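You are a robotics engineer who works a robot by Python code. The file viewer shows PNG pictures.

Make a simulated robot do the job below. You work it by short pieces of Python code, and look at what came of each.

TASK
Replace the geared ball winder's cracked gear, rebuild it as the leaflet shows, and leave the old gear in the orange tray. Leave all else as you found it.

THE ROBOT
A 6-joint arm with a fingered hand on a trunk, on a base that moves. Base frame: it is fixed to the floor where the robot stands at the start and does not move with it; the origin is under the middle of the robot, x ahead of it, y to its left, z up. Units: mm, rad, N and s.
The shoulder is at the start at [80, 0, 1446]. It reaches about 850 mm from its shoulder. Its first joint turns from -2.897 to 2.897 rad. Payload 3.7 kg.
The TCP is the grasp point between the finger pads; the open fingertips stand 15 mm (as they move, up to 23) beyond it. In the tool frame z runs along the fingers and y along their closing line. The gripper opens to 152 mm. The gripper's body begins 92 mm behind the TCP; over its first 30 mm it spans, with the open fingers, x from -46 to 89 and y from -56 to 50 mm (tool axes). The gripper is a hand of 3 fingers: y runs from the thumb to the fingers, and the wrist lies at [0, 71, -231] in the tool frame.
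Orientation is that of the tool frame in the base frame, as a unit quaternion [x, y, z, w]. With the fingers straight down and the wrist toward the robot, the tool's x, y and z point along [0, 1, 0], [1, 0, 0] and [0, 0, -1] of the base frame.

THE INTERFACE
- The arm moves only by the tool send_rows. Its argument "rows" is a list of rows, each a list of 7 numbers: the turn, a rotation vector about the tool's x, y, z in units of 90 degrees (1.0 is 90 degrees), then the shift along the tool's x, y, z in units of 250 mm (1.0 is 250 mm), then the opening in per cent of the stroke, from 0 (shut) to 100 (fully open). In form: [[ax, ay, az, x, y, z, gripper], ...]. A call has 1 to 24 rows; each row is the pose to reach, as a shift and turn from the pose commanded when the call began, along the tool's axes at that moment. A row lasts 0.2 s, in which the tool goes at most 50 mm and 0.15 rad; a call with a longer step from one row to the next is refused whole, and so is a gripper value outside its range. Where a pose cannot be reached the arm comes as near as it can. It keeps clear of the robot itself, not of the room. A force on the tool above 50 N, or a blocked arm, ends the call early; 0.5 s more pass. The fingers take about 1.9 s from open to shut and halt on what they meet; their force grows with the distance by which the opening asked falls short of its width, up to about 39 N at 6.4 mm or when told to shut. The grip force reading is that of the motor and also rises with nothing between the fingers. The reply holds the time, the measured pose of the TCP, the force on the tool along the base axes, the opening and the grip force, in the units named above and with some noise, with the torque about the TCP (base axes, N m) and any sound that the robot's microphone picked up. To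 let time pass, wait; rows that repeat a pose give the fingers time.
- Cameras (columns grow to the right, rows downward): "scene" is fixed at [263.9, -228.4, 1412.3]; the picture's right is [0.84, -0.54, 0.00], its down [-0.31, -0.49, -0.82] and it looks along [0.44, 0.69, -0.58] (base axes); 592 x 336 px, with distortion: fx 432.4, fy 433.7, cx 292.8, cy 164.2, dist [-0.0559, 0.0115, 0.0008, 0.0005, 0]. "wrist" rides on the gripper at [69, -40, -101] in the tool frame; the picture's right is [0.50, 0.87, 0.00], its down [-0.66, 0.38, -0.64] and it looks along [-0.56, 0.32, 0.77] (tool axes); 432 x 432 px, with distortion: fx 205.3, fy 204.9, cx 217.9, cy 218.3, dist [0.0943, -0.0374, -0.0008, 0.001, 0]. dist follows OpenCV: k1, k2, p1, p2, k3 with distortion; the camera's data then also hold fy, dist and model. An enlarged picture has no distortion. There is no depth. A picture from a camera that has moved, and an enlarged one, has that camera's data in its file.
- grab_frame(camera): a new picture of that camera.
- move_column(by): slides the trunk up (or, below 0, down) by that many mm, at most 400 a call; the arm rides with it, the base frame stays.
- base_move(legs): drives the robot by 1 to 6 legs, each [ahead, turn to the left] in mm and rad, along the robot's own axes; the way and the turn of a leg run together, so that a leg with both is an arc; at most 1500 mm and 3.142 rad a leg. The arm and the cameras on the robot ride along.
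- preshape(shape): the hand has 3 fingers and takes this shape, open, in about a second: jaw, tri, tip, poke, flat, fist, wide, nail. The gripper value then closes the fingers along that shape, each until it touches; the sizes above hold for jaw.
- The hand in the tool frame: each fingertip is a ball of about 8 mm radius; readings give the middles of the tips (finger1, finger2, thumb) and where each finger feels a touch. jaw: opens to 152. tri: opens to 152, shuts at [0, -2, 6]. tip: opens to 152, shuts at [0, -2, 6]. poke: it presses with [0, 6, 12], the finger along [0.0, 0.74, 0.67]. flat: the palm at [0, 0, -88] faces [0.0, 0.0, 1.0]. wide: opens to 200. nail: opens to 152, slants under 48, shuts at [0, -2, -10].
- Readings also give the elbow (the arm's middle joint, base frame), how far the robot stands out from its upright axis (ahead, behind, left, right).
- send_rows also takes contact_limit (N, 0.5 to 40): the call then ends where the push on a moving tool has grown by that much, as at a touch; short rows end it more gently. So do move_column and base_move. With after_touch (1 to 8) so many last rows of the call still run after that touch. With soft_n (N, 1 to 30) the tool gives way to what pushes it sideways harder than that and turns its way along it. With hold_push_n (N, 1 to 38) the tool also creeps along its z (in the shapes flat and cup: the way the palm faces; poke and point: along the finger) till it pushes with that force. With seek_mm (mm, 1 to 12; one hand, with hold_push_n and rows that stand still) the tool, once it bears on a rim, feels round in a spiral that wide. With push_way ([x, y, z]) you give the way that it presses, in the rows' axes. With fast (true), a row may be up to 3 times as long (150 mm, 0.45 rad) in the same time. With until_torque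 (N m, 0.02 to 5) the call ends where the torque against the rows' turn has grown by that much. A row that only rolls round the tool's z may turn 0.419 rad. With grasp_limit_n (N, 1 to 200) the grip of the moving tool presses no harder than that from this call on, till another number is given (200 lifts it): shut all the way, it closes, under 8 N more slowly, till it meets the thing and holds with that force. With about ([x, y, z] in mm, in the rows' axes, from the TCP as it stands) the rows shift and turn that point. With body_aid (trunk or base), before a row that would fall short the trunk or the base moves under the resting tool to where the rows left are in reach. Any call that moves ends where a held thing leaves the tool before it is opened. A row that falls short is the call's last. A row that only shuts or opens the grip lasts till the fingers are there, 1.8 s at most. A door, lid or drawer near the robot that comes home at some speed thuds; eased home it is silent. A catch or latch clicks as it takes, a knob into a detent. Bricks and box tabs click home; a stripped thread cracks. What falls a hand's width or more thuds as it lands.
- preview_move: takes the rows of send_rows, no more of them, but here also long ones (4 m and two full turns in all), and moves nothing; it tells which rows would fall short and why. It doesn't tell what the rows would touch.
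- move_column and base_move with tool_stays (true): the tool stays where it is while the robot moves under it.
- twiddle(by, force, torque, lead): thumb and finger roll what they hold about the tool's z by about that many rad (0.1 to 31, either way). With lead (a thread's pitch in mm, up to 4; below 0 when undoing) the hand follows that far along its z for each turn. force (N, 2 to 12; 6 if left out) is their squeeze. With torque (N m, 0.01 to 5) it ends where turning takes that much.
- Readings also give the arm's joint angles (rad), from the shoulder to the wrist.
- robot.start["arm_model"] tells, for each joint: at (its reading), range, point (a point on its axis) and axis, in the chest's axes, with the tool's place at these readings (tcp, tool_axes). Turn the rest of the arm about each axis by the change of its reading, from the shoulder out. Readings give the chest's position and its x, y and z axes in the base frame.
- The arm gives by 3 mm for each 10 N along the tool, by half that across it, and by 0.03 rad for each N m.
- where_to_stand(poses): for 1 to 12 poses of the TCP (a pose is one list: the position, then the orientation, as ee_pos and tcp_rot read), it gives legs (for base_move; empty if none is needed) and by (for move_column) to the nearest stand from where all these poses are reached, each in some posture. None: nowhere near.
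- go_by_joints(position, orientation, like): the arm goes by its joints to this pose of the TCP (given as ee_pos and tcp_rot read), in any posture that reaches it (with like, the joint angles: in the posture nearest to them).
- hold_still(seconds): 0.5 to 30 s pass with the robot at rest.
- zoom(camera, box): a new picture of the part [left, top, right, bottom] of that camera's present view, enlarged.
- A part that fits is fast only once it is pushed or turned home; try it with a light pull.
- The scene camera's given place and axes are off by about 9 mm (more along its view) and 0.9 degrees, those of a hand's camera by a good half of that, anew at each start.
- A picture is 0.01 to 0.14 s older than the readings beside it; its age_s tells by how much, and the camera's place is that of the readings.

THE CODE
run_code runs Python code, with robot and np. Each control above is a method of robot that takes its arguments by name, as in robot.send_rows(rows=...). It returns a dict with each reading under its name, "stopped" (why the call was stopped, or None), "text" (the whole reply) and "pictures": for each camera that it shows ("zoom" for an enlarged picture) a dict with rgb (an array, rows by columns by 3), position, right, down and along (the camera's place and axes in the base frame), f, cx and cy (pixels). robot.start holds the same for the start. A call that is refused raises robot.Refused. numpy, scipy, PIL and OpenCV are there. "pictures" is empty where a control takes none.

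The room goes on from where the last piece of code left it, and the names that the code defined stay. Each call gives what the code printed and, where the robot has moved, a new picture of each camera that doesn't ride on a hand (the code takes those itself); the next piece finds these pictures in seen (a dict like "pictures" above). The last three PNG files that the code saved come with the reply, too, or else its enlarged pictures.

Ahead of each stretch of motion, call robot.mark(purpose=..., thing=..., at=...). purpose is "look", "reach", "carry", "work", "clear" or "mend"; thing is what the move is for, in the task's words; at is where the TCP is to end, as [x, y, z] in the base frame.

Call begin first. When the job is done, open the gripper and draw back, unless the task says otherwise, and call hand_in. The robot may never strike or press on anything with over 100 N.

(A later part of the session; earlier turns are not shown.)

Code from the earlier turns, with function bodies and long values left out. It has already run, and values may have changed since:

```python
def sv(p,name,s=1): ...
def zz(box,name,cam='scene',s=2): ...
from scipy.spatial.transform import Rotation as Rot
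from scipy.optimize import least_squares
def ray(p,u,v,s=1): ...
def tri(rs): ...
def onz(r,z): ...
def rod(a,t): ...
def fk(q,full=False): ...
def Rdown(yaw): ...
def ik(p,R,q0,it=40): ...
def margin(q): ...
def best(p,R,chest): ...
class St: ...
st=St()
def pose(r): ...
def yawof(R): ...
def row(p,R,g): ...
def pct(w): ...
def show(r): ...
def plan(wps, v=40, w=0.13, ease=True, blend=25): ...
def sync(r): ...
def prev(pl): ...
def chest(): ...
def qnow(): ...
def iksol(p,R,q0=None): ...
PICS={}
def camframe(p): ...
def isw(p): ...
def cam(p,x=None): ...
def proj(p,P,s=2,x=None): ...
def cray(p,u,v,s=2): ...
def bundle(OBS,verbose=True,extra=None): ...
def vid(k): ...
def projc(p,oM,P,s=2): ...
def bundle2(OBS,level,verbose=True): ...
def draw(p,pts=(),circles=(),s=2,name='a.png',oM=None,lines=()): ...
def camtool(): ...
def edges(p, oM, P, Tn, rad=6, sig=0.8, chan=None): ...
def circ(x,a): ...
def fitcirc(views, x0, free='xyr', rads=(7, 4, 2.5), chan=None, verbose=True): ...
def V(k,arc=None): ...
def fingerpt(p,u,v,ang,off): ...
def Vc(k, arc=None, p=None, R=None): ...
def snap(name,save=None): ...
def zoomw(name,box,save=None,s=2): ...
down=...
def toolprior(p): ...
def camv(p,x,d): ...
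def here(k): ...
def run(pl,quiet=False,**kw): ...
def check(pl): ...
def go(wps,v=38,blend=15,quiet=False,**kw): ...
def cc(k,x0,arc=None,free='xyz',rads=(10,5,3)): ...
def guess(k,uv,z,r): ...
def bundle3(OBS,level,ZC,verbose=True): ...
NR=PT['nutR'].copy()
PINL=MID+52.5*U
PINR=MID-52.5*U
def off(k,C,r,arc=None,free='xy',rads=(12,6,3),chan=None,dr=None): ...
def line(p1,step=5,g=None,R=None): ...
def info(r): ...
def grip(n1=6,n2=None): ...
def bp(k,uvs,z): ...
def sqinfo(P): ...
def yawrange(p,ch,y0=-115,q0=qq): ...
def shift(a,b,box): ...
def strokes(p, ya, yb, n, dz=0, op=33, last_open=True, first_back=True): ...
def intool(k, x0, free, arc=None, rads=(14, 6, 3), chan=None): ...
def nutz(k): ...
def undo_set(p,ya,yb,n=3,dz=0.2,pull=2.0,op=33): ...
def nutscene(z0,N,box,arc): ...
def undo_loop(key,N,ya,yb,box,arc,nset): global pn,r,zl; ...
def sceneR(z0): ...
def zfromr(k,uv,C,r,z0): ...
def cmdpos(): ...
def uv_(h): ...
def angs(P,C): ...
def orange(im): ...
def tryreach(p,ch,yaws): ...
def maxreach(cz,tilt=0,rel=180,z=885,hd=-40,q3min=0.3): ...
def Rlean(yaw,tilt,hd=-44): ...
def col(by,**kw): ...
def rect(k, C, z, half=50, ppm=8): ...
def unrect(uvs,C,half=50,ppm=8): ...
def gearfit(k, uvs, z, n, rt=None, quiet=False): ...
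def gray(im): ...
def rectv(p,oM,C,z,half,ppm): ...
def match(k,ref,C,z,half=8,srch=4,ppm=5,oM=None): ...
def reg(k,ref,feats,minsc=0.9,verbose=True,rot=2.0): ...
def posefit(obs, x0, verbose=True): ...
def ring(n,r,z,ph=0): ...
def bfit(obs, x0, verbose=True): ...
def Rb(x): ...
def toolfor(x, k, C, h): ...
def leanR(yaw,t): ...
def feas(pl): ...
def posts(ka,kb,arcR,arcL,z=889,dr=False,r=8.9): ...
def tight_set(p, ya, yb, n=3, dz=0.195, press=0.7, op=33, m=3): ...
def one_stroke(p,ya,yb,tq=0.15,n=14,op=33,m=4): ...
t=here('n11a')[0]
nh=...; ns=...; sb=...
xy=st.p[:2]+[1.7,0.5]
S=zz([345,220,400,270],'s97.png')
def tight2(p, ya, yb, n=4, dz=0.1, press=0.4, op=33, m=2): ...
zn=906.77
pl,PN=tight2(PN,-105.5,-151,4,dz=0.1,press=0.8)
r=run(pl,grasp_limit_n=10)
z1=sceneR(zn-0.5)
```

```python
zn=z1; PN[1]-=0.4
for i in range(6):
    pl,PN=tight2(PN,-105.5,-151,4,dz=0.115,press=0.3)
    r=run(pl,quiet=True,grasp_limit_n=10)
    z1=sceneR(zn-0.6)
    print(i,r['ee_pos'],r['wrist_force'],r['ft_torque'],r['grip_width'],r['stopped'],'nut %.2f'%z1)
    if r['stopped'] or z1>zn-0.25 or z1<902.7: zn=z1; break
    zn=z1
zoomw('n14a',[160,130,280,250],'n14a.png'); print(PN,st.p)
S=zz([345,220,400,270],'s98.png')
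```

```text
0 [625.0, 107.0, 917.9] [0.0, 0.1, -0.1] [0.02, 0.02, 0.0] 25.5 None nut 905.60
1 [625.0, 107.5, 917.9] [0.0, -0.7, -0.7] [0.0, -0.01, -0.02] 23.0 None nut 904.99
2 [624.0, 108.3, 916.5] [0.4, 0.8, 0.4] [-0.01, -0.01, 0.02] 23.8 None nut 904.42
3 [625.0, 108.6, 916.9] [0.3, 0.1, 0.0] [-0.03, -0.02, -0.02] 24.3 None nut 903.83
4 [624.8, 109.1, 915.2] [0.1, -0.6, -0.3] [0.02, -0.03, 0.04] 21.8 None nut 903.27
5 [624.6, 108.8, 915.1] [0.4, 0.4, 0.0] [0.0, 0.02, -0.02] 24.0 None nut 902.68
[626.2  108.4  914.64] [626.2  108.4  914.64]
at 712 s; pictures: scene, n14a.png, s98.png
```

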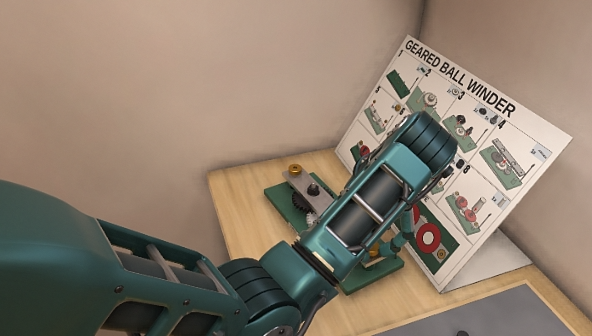

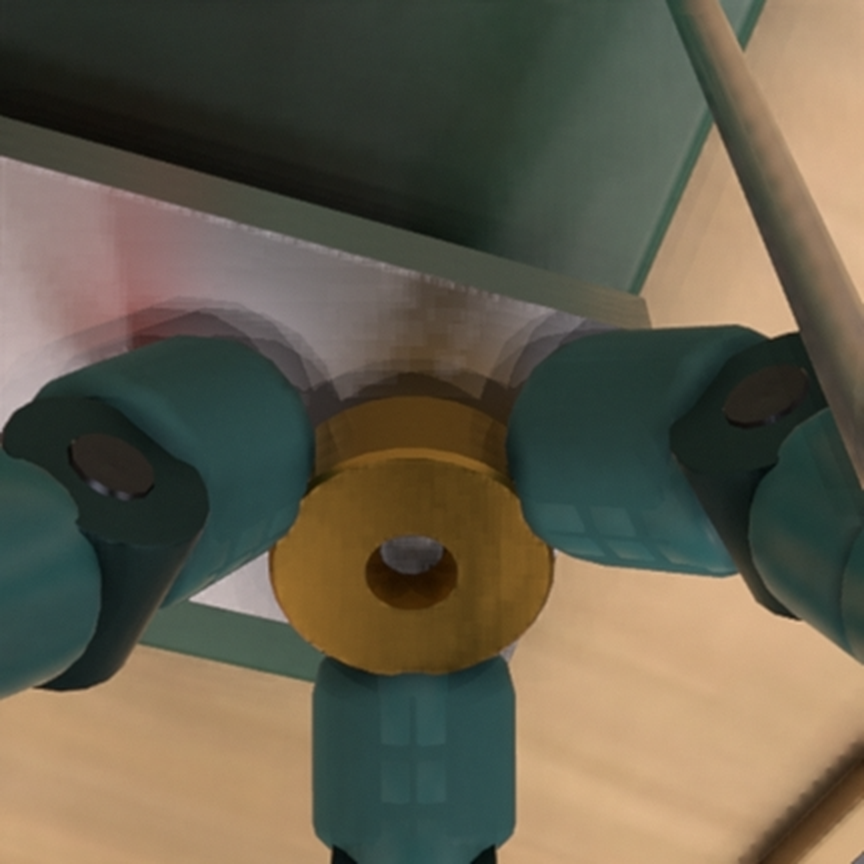

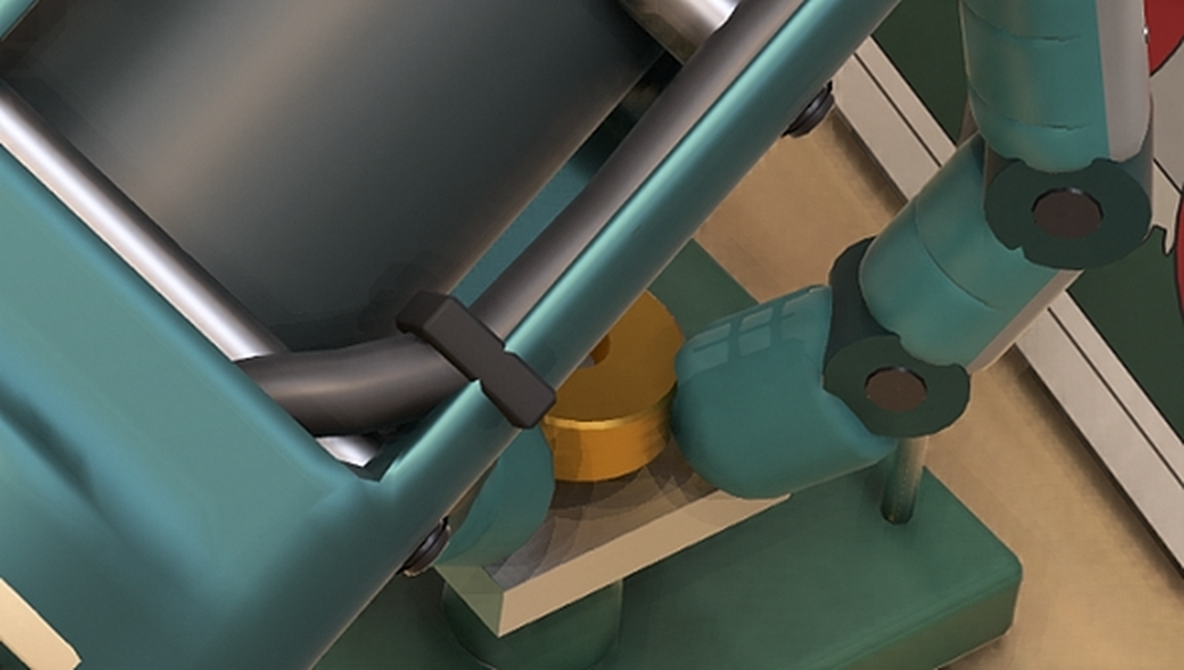

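```python
for i in range(11):
    q=st.p.copy(); y=yawof(st.R)
    r=run([(q-[0,0,0.15*(j+1)/3],Rdown(a),0) for j,a in enumerate(np.linspace(y,-151,4)[1:])],quiet=True,until_torque=0.15,grasp_limit_n=14)
    print(i,r['ee_pos'],'yaw %.1f'%yawof(pose(r)[1]),r['wrist_force'],r['ft_torque'],r['gripper_force'],r['stopped'])
    if r['stopped']: break
    q=st.p.copy()
    r=run([(q,st.R,pct(33)),(q+[0,0,0.07],Rdown(-128.25),pct(33)),(q+[0,0,0.14],Rdown(-105.5),pct(33)),(q+[0,0,0.14],Rdown(-105.5),0)],quiet=True,grasp_limit_n=14)
    z1=sceneR(zn-0.15); print('   nut %.2f'%z1); zo=zn; zn=z1
    if z1>zo-0.03 and z1<902: break
S=zz([345,220,400,270],'s99.png'); print(sceneR(zn))
```

```text
0 [624.7, 109.3, 914.9] yaw -151.4 [0.0, 0.0, -0.3] [0.0, -0.04, 0.02] 13.6 None
   nut 902.54
1 [624.0, 108.7, 914.1] yaw -151.5 [-1.1, 0.4, 0.2] [0.0, 0.04, 0.01] 14.1 None
   nut 902.38
2 [625.0, 108.1, 915.8] yaw -151.5 [-1.0, 0.3, -0.6] [0.0, -0.01, 0.01] 14.2 None
   nut 902.24
3 [625.0, 108.2, 915.5] yaw -151.5 [-1.6, -0.6, -0.6] [0.01, 0.03, 0.0] 13.8 None
   nut 902.09
4 [624.6, 108.1, 915.7] yaw -151.6 [-1.9, 0.9, 0.6] [0.01, 0.01, 0.03] 9.9 None
   nut 901.92
5 [624.6, 108.4, 915.7] yaw -151.4 [0.7, 2.8, 0.1] [0.02, 0.02, 0.03] 13.7 None
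   nut 901.77
6 [624.8, 108.1, 915.4] yaw -151.3 [1.4, 1.5, 0.0] [0.02, 0.03, 0.15] 13.9 None
   nut 901.63
7 [624.6, 107.8, 915.5] yaw -144.0 [-1.0, 1.2, -0.2] [0.01, 0.04, 0.04] 14.4 stopped in row 3: the torque grew by the amount asked; the commanded pose is now the measured one
901.6792591540474
at 741 s; pictures: scene, s99.png
```

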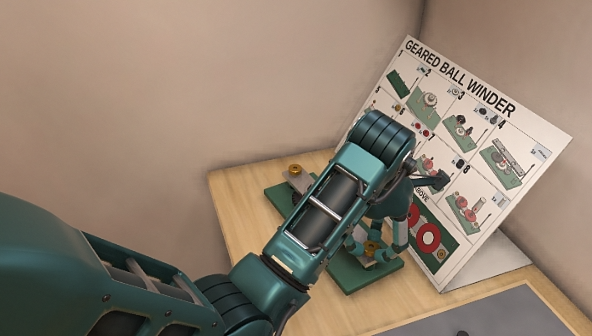

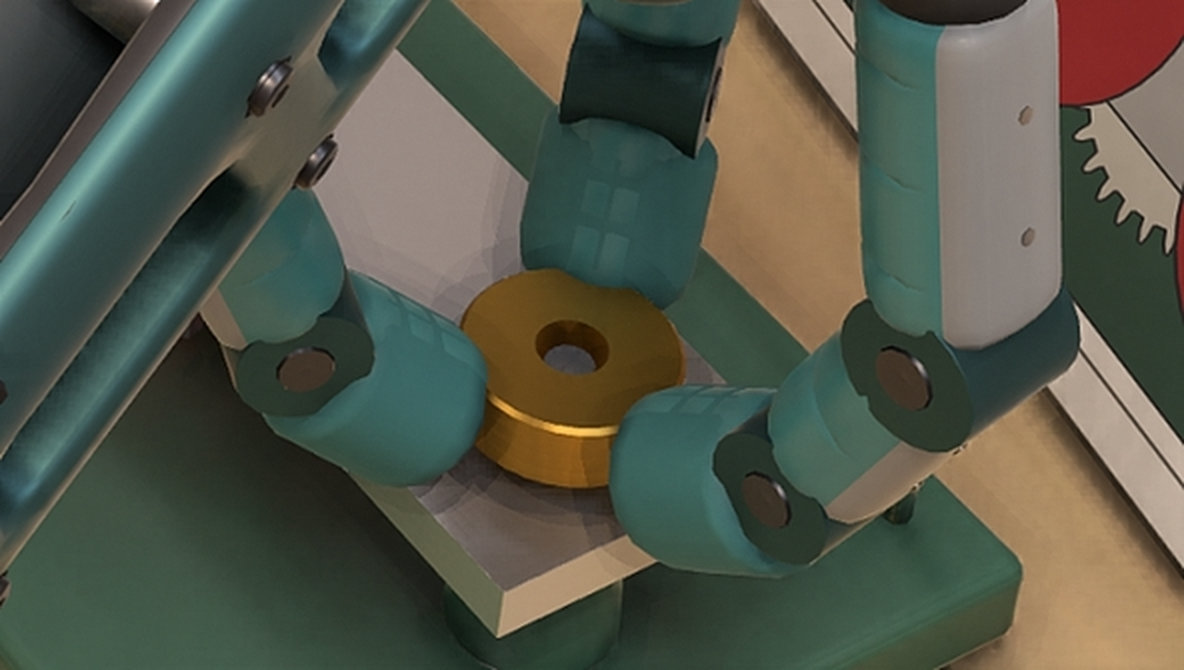

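```python
st.p=cmdpos(); print(st.p,yawof(st.R))
CW=np.array([546.1,-127.6])
robot.mark(purpose='clear',thing='second brass nut',at=[590,112,940])
r=run([(st.p,st.R,pct(35))],quiet=True)
r=go([(np.r_[st.p[:2],938],-138,None),([585,114,942],-136,None)],v=24,blend=5,quiet=True)
snap('c0')
robot.mark(purpose='reach',thing='crank wheel',at=[*CW,874])
wps=[([562,0,938],-138,pct(65)),(np.r_[CW,928],-140,pct(94)),(np.r_[CW,898],-140,pct(94))]
pl=plan(wps,v=30,blend=8); m=feas(pl); print(m,[p.round() for p,_,_ in pl]); assert min(m)>0.03
r=run(check(pl)); info(r)
zoomw('c1a',[140,110,300,270],'c1a.png'); snap('c1','c1.png'); print(here('c1')[0])
S=zz([295,170,335,210],'s100.png'); PICS['S50']=S
S=zz([327,200,367,240]  ,'s101.png'); PICS['S51']=S
```

```text
[624.7  108.13 914.93] -144.00130505102945
[0.27, 0.24, 0.21, 0.18, 0.16, 0.15, 0.13, 0.12, 0.11, 0.14, 0.18] [array([582., 101., 942.]), array([577.,  74., 941.]), array([571.,  47., 940.]), array([566.,  20., 939.]), array([561.,  -7., 937.]), array([558., -35., 935.]), array([554., -62., 933.]), array([551., -89., 931.]), array([ 547., -116.,  929.]), array([ 546., -128.,  912.]), array([ 546., -128.,  898.])]
t 746.6 p [ 544.2 -127.4  898.7] yaw -140.1 tilt [-0.21  0.1 ] F [0.1, 1.2, -1.2] T [-0.01, 0.02, 0.0] w 93.6 gf 0.1 stop: None
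tips [[46.9, 26.3, 5.9], [-46.8, 26.9, 6.3], [-0.4, -54.6, 5.8]] touch None meanF None 
[ 544.3  -127.26  899.09]
at 747 s; pictures: scene, c1.png, s100.png, s101.png
```

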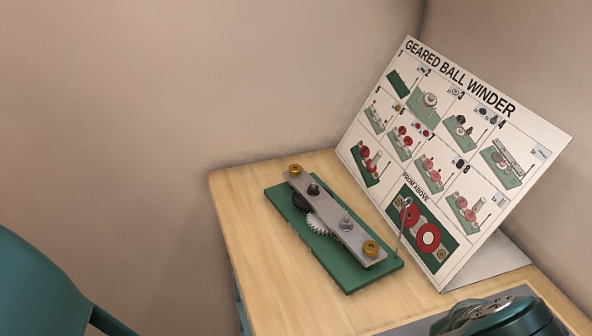

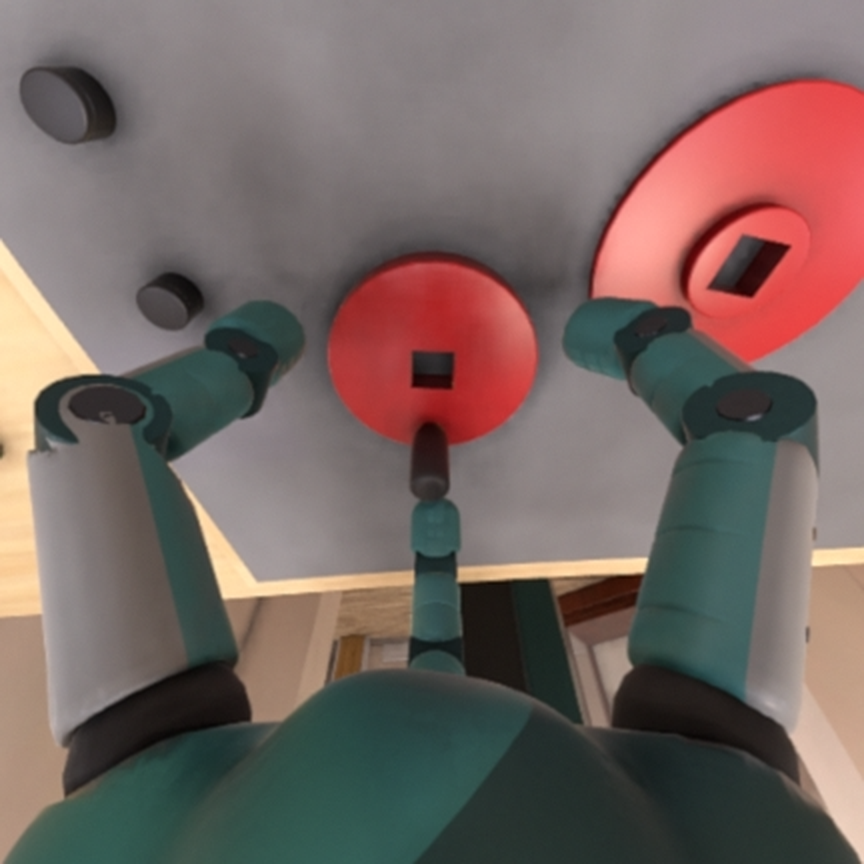

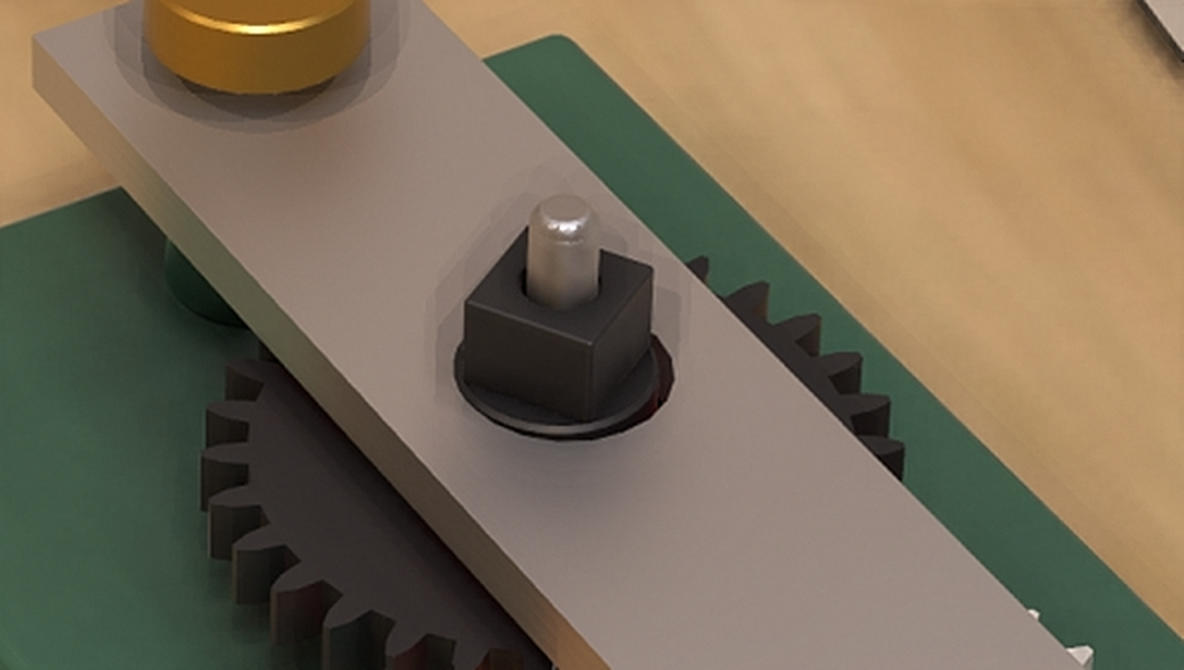

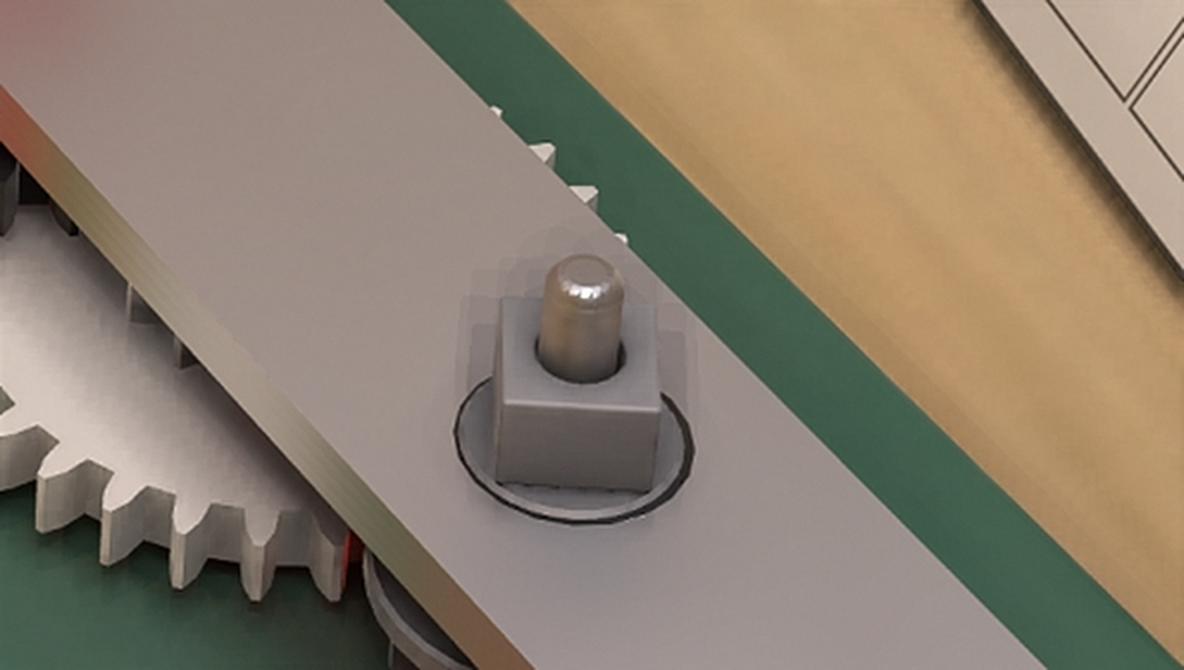

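```python
P=bp('S50',[(467,302),(592,343),(653,267)],910); P=np.vstack([P,P[0]+P[2]-P[1]]); SQL=sqinfo(P); print('black',SQL)
SQR=sqinfo(bp('S51',[(503,402),(662,410),(657,305),(501,298)],910)); print('pinion',SQR)
sv(PICS['c1a'],'c1a.png',2)
d=off('c1a',[*CW,867.7],39.8,free='xyr',rads=(14,6,3),dr='a.png')
```

```text
black (array([633.06, 280.83, 910.  ]), np.float64(29.189736622937655), array([15.19, 15.25, 15.19, 15.25]))
pinion (array([628.26, 175.31, 910.  ]), np.float64(-36.6673744609694), array([15.23, 15.84, 15.34, 15.81]))
circle [ 547.11 -126.93  867.7    39.83] n 82 med 0.34
tool [ 544.3  -127.26  899.09] offset [2.82 0.33]
at 747 s; pictures: c1a.png, a.png
```

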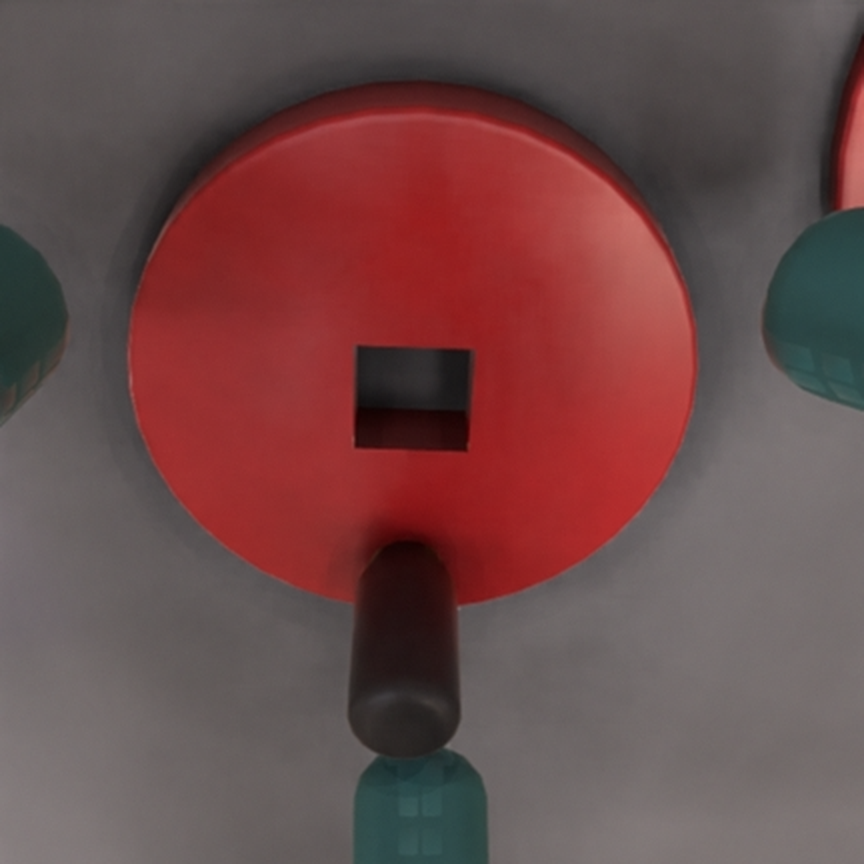

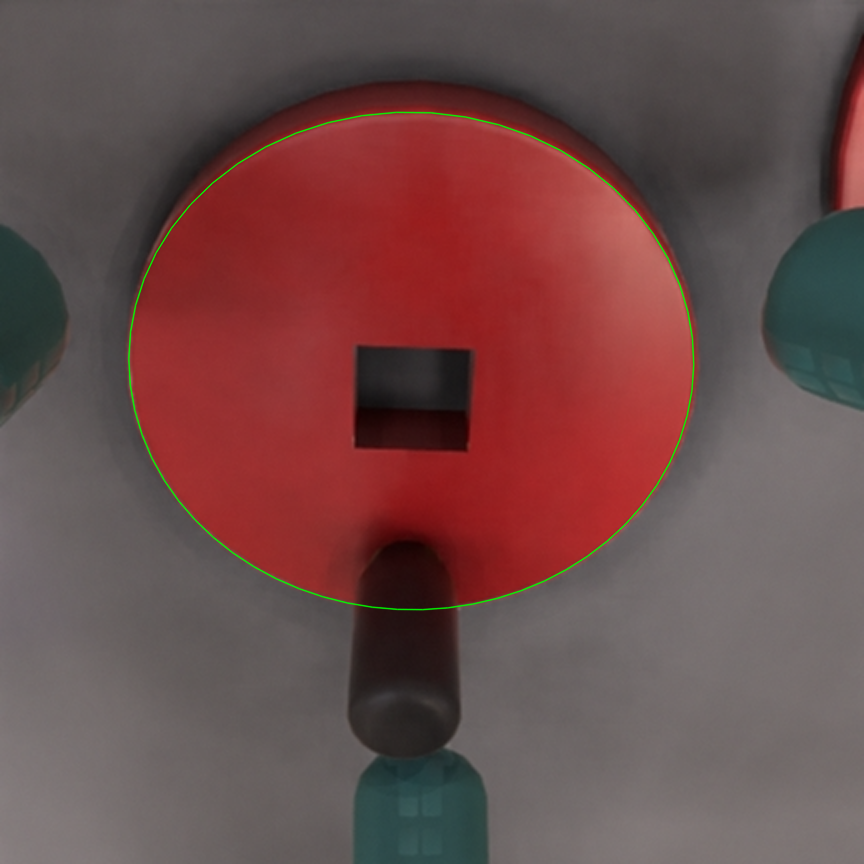

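```python
print(sqinfo(bp('c1a',[(357,345),(473,350),(468,451),(354,448)],867.7)))
xy=st.p[:2]+[2.2,0.2]
pl=plan([(np.r_[xy,884],-166,pct(91))],v=12,w=0.14); print(feas(pl))
r=run(check(pl),quiet=True)
r=down(873.6,step=2.6,limit=2.5); info(r); print(st.p)
zoomw('c2a',[130,120,310,300],'c2a.png'); d=off('c2a',[*CW,867.7],39.8,rads=(14,6,3))
```

```text
(array([ 546.99, -127.18,  867.7 ]), np.float64(-22.546569380478797), array([16.89, 16.03, 16.62, 16.83]))
[0.21, 0.27, 0.33, 0.38, 0.38]
t 749.7 p [ 548.9 -127.2  874.3] yaw -166.0 tilt [ 0.43 -0.19] F [-0.3, -0.1, 0.3] T [0.02, 0.0, -0.03] w 90.9 gf 0.0 stop: None
tips [[46.7, 26.9, 6.2], [-46.8, 26.9, 6.3], [0.3, -54.4, 5.7]] touch None meanF None 
[ 548.3 -127.4  873.6]
circle [ 548.08 -127.59  867.7    39.8 ] n 84 med 0.51
tool [ 547.99 -127.36  873.76] offset [ 0.09 -0.24]
at 750 s; pictures: scene, c2a.png
```

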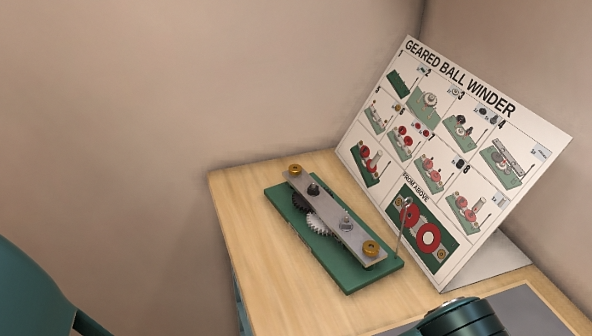

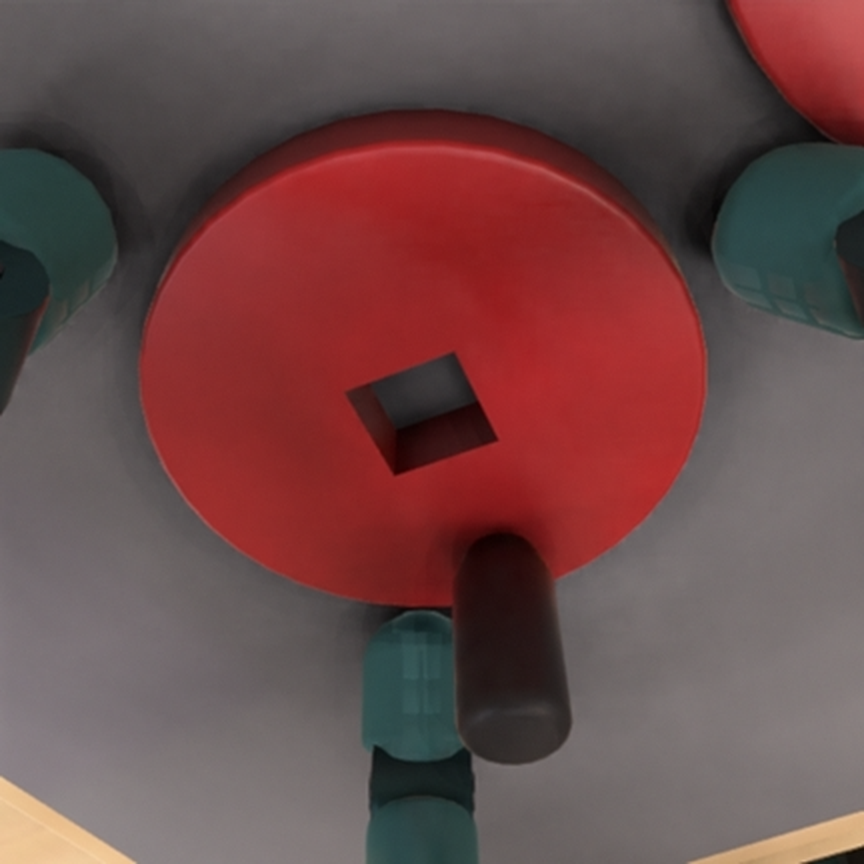

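```python
p=st.p+[0,0,-0.5]
r=run([(p,st.R,st.g),(p,st.R,0),(p,st.R,0)],grasp_limit_n=7); info(r)
r=run([(p,st.R,0)]*2,grasp_limit_n=10); info(r)
robot.mark(purpose='carry',thing='crank wheel',at=[*PINL[:2],916.5])
r=run(line(p+[0,0,16],step=5)); info(r)
zoomw('c3a',[130,120,310,300],'c3a.png'); print(here('c3a')[0]); print(intool('c3a',[0,0,-6.2,39.8],'xyz',rads=(10,5,3)),intool('c2a',[0,0,-6.2,39.8],'xyz',rads=(10,5,3)))
```

```text
t 751.4 p [ 549.2 -127.4  873.6] yaw -166.0 tilt [ 0.25 -0.05] F [-1.2, 0.9, 2.0] T [0.06, 0.09, 0.03] w 73.7 gf 7.1 stop: None
tips [[40.5, 23.8, 6.3], [-42.0, 24.3, 5.7], [0.6, -43.5, 5.7]] touch [[34.7, 19.7, 6.0], [-37.5, 23.0, 7.6], [-0.1, -37.1, 5.8]] meanF [-1.0, 0.18, 1.84] 
t 752.0 p [ 549.2 -127.4  873.6] yaw -166.0 tilt [ 0.43 -0.19] F [-0.4, -0.4, -0.1] T [0.0, 0.04, 0.0] w 73.2 gf 9.8 stop: None
tips [[40.5, 23.8, 6.3], [-41.5, 24.1, 6.4], [0.6, -43.5, 5.7]] touch [[35.4, 19.6, 6.3], [-37.0, 21.3, 6.0], [0.5, -37.9, 6.1]] meanF [-0.21, 0.34, 0.39] 
t 753.3 p [ 547.  -126.7  888.3] yaw -166.0 tilt [ 0.43 -0.19] F [0.4, -0.2, 0.4] T [0.02, -0.02, 0.0] w 73.2 gf 9.6 stop: None
tips [[40.5, 23.8, 6.3], [-41.5, 24.1, 6.4], [0.6, -43.5, 5.7]] touch [[35.3, 20.1, 5.8], [-35.5, 21.2, 6.4], [0.4, -37.3, 5.7]] meanF None 
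[ 547.14 -126.69  888.66]
[ 3.99 -0.35 -1.2  39.8 ] [ 0.1  -0.12 -6.16 39.8 ]
at 753 s; pictures: scene, c3a.png
```

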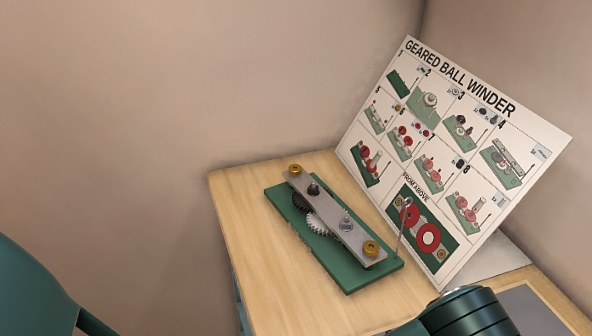

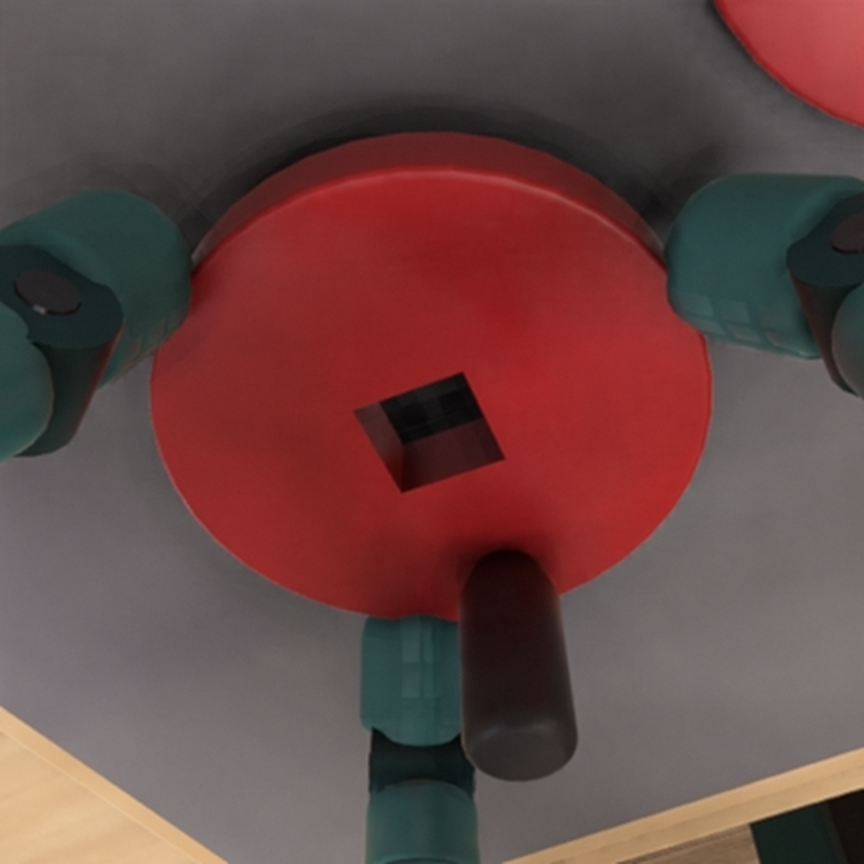

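```python
wps=[([550,-120,922],-160,None),([570,20,950],-142,None),([585,160,955],-125,None),([628,272,954],-115,None),([635.5,282,944],-114.5,None)]
pl=plan(wps,v=32,blend=10); m=feas(pl); print(len(pl),m); assert min(m)>0.03
r=run(check(pl)); info(r)
zoomw('c4a',[130,120,310,300],'c4a.png'); zoomw('c4b',[190,180,250,240],'c4b.png'); snap('c4'); print(here('c4')[0])
S=zz([280,150,350,220],'s102.png'); PICS['S52']=S
```

```text
16 [0.33, 0.24, 0.22, 0.21, 0.19, 0.18, 0.18, 0.2, 0.21, 0.23, 0.25, 0.29, 0.34, 0.39, 0.44, 0.47]
t 757.0 p [636.2 281.7 944.4] yaw -114.6 tilt [-0.27 -0.18] F [0.0, -0.1, -0.4] T [0.05, -0.01, 0.01] w 73.2 gf 9.8 stop: None
tips [[40.5, 23.8, 6.3], [-41.5, 24.1, 6.4], [0.6, -43.5, 5.7]] touch [[35.4, 20.6, 6.0], [-36.3, 21.7, 5.6], [0.0, -36.8, 5.8]] meanF None 
[635.39 282.14 943.33]
at 757 s; pictures: scene, c4a.png, c4b.png, s102.png
```

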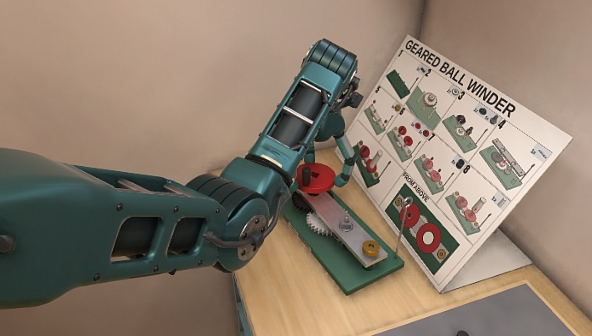

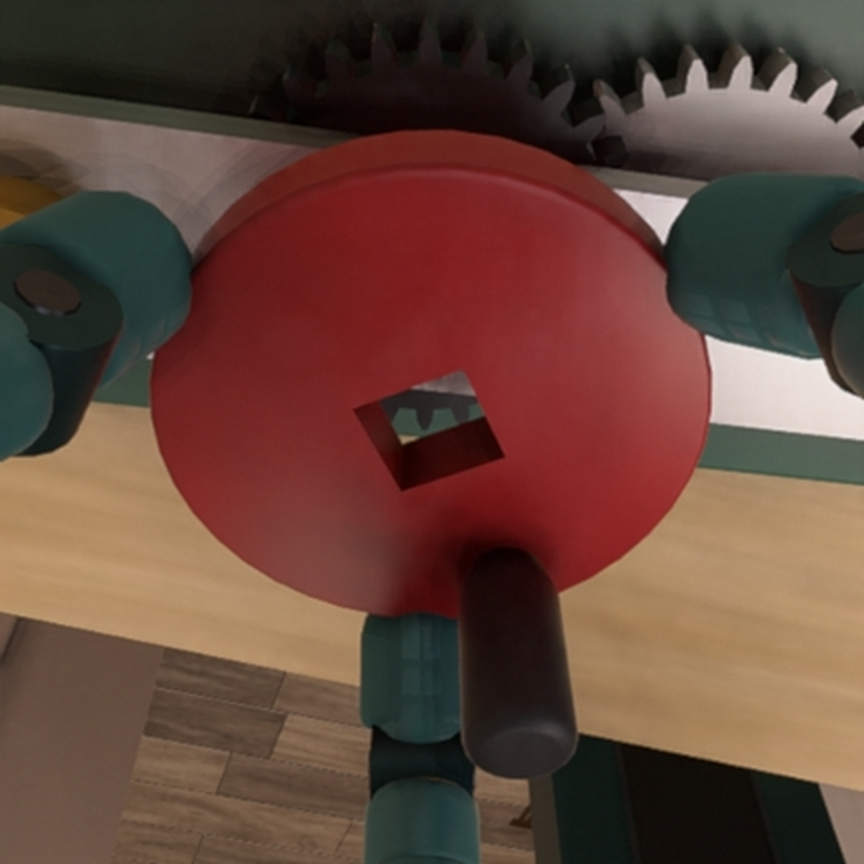

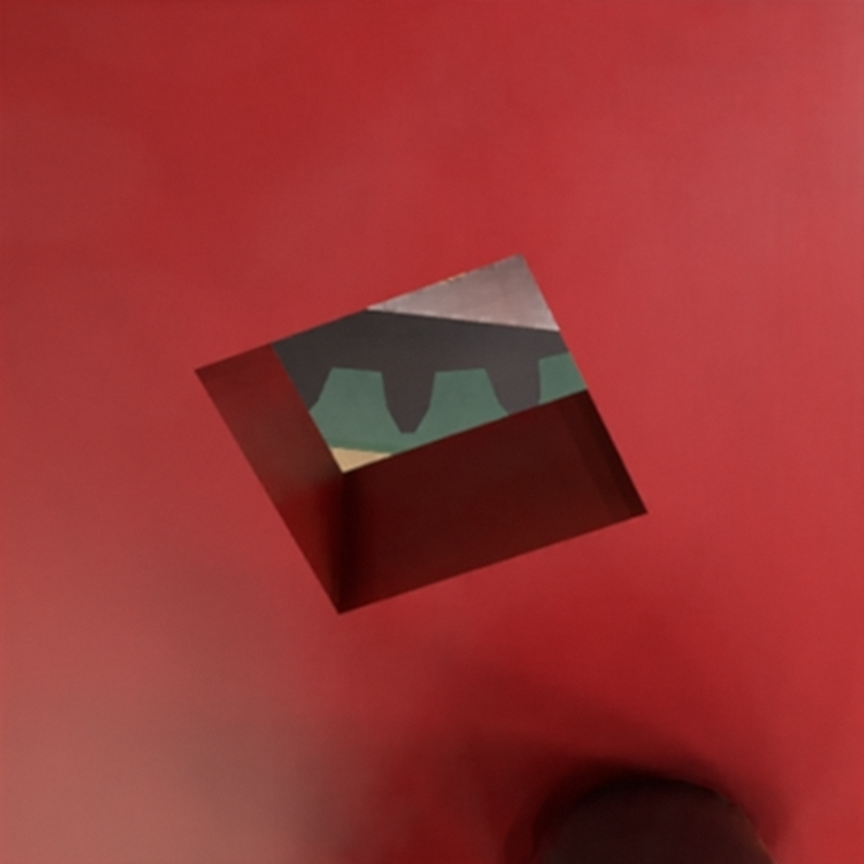

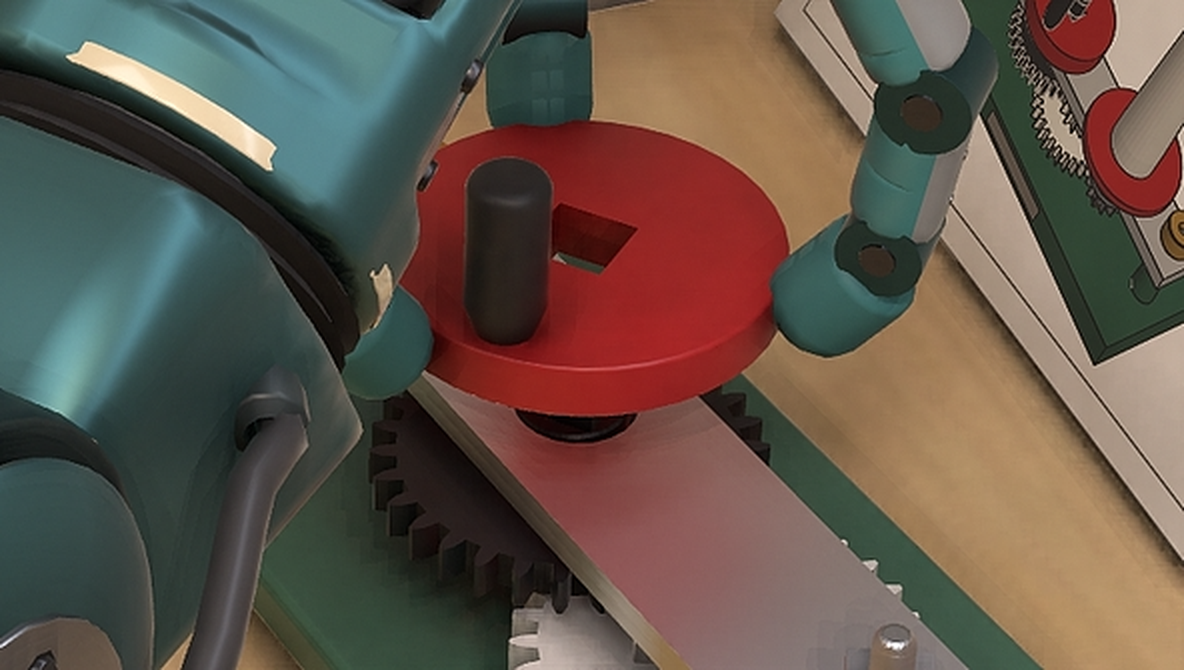

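```python
def Wof(x): 
    Rr=(Rot.from_rotvec(np.radians([x[3],x[4],0]))*Rot.from_rotvec([0,0,np.radians(x[5])])); return lambda M:x[:3]+Rr.apply(np.atleast_2d(M))
def discfit(x0,circs,pts,rads=(10,5,3),verbose=True,prior=None):
    # circs: (key,r,zlocal,arcs in world degrees); pts: (key,uv list,candidate model points)
    x=np.array(x0,float)
    for rad in rads:
        W=Wof(x);E=[];A=[]
        for k,r_,zl,arcs in circs:
            p,oM,_=V(k); a=np.radians(np.concatenate([np.arange(a0,a1,4.) for a0,a1 in arcs])-x[5]); M=np.c_[r_*np.cos(a),r_*np.sin(a),0*a+zl]; Tn=W(np.c_[-np.sin(a),np.cos(a),0*a])-x[:3]
            e,n,ok=edges(p,oM,W(M),Tn,rad); E.append((p,oM,M[ok],e[ok],n[ok]))
        for k,uv,M in pts:
            p,oM,_=V(k);uv=np.array(uv,float); j=np.linalg.norm(uv[:,None]-projc(p,oM,W(M),2)[None],axis=2).argmin(1); A.append((p,oM,uv,M[j]))
        def f(y):
            W=Wof(y); o=[((projc(p,oM,W(M),1)-e)*n).sum(1) for p,oM,M,e,n in E]+[(projc(p,oM,W(M),2)-uv).ravel()/2 for p,oM,uv,M in A]+[1e-3*(y-x0)]
            if prior is not None: o.append(prior(y))
            return np.concatenate(o)
        s=least_squares(f,x,loss='soft_l1',f_scale=0.6);x=s.x
    if verbose: print('disc',x.round(2),'med',np.median(np.abs(s.fun)).round(2))
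    return x
SQ=ring(4,16.6/np.sqrt(2),0,45)
wpts=[(195,371),(521,255),(648,513),(339,613)]; spts=[(565,204),(637,229),(603,274)]
x0=np.array([633,281,937.5,0,0,29.])
xw=discfit(x0,[('c4a',39.8,0,[(-38,48),(85,165),(225,285)])],[('c4b',wpts,SQ)])
xs=discfit(x0,[('S52',39.8,0,[(-40,50),(80,100),(200,290)])],[('S52',spts,SQ)])
print(Wof(xw)([0,0,-12]),Wof(xs)([0,0,-12]),here('c4a')[0])
```

```text
disc [632.91 280.64 937.87  -0.27  -0.31  28.7 ] med 0.18
disc [641.12 290.33 928.55   0.8    0.94  29.13] med 0.12
[[632.97 280.59 925.87]] [[640.92 290.5  916.56]] [635.39 282.14 943.33]
at 757 s; pictures: none, as the robot has not moved
```

```python
p=st.p+[-0.3,0.4,-13.5]
r=run(line(p,step=4.5,R=Rdown(-114.2)),contact_limit=3); info(r)
zoomw('c5a',[130,120,310,300]); zoomw('c5b',[190,180,250,240],'c5b.png'); snap('c5'); print(here('c5')[0])
S=zz([295,165,335,205],'s103.png'); PICS['S53']=S
```

```text
t 758.3 p [635.4 282.9 928.8] yaw -114.6 tilt [-0.25 -0.06] F [0.2, 0.0, -0.5] T [0.0, -0.01, 0.01] w 73.2 gf 9.9 stop: None
tips [[40.5, 23.8, 6.3], [-41.5, 24.1, 6.4], [0.6, -43.5, 5.7]] touch [[35.0, 19.7, 6.3], [-35.7, 20.4, 6.1], [0.3, -37.9, 5.2]] meanF None 
[635.41 283.   928.4 ]
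at 758 s; pictures: scene, c5b.png, s103.png
```

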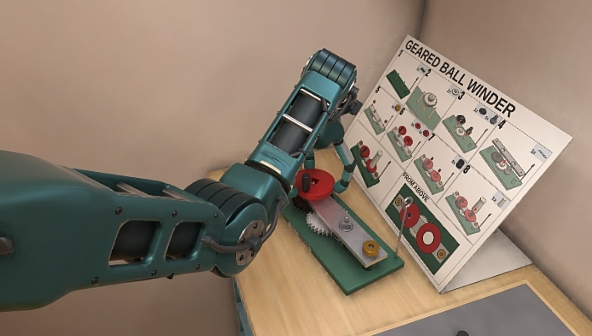

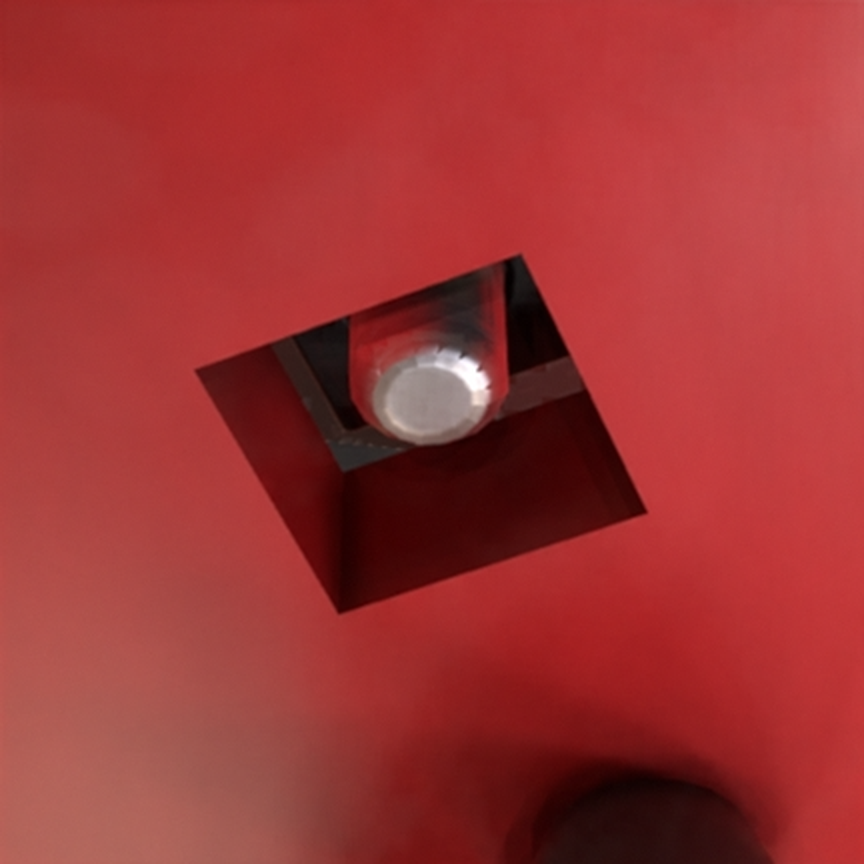

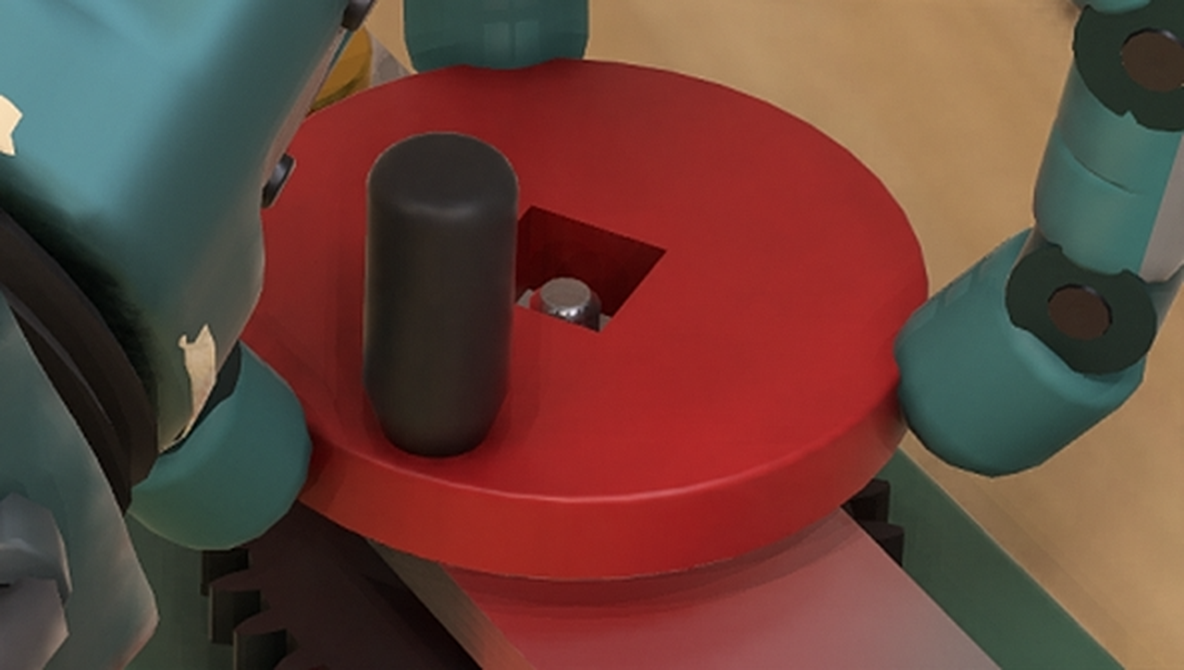

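```python
def rel(kw,ks,pin_w,pin_s,obj_w,obj_s,P,z0):
    # offset of a point (seen in wrist and scene) from the pin top P
    def dirn(k,uv):
        o=V(k)[1][0]; d=bp(k,[uv],800)[0]-o; return o,d/np.linalg.norm(d)
    A=[];b=[]
    for k,pu,ou in ((kw,pin_w,obj_w),(ks,pin_s,obj_s)):
        o,d=dirn(k,pu); Pp=o+d*((P[2]-o[2])/d[2]); o2,d2=dirn(k,ou); M=np.eye(3)-np.outer(d2,d2); A.append(M); b.append(M@(o2-Pp))
    x,res,_,_=np.linalg.lstsq(np.vstack(A),np.concatenate(b),rcond=None); print('offset',x.round(2),'res',np.sqrt(res).round(2)); return x
def diag(c):
    c=np.array(c,float); h=np.c_[c,np.ones(4)]; x=np.cross(np.cross(h[0],h[2]),np.cross(h[1],h[3])); return x[:2]/x[2]
o=rel('c5b','S53',(430,398),(566,293),diag([(195,371),(521,254),(648,513),(339,613)]),(565.5,269.3),np.r_[PINL[:2],920.3],923)
z=920.3+o[2]; P=bp('S53',[(532,206),(667,250),(599,333)],z); P=np.vstack([P,P[0]+P[2]-P[1]]); print(sqinfo(P), sqinfo(bp('c5b',[(195,371),(521,254),(648,513),(339,613)],z)))
print(bp('S53',[(566,293)],920.3),SQL[0])
```

```text
offset [-0.17  0.18  3.33] res [0.14]
(array([633.46, 281.19, 923.63]), np.float64(28.773114774260094), array([16.78, 16.62, 16.78, 16.62])) (array([633.4 , 281.47, 923.63]), np.float64(28.48251096319853), array([16.69, 16.72, 16.83, 16.71]))
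[[633.59 281.02 920.3 ]] [633.06 280.83 910.  ]
at 758 s; pictures: none, as the robot has not moved
```

```python
xy=st.p[:2]+[-0.3,-0.3]; z0=st.p[2]; R1=Rdown(-113.7)
pl=[(np.r_[xy,z0-d],R1,0) for d in (1,2.5,4.5,7,9.5,12,14,15.5)]
r=run(pl,contact_limit=4); info(r); print(st.p)
zoomw('c6b',[190,180,250,240],'c6b.png'); snap('c6','c6.png'); print(here('c6')[0])
S=zz([295,170,355,230],'s104.png'); PICS['S54']=S
```

```text
t 760.4 p [636.  282.6 915.5] yaw -114.0 tilt [-0.02 -0.11] F [0.4, -0.7, 2.8] T [0.02, -0.02, -0.01] w 73.2 gf 10.0 stop: None
tips [[40.5, 23.8, 6.3], [-41.5, 24.1, 6.4], [0.6, -43.5, 5.7]] touch [[34.2, 19.5, 6.0], [-35.9, 20.4, 5.6], [0.3, -35.9, 6.2]] meanF None 
[634.9 282.1 915. ]
[635.24 282.49 915.07]
at 760 s; pictures: scene, c6b.png, c6.png, s104.png
```

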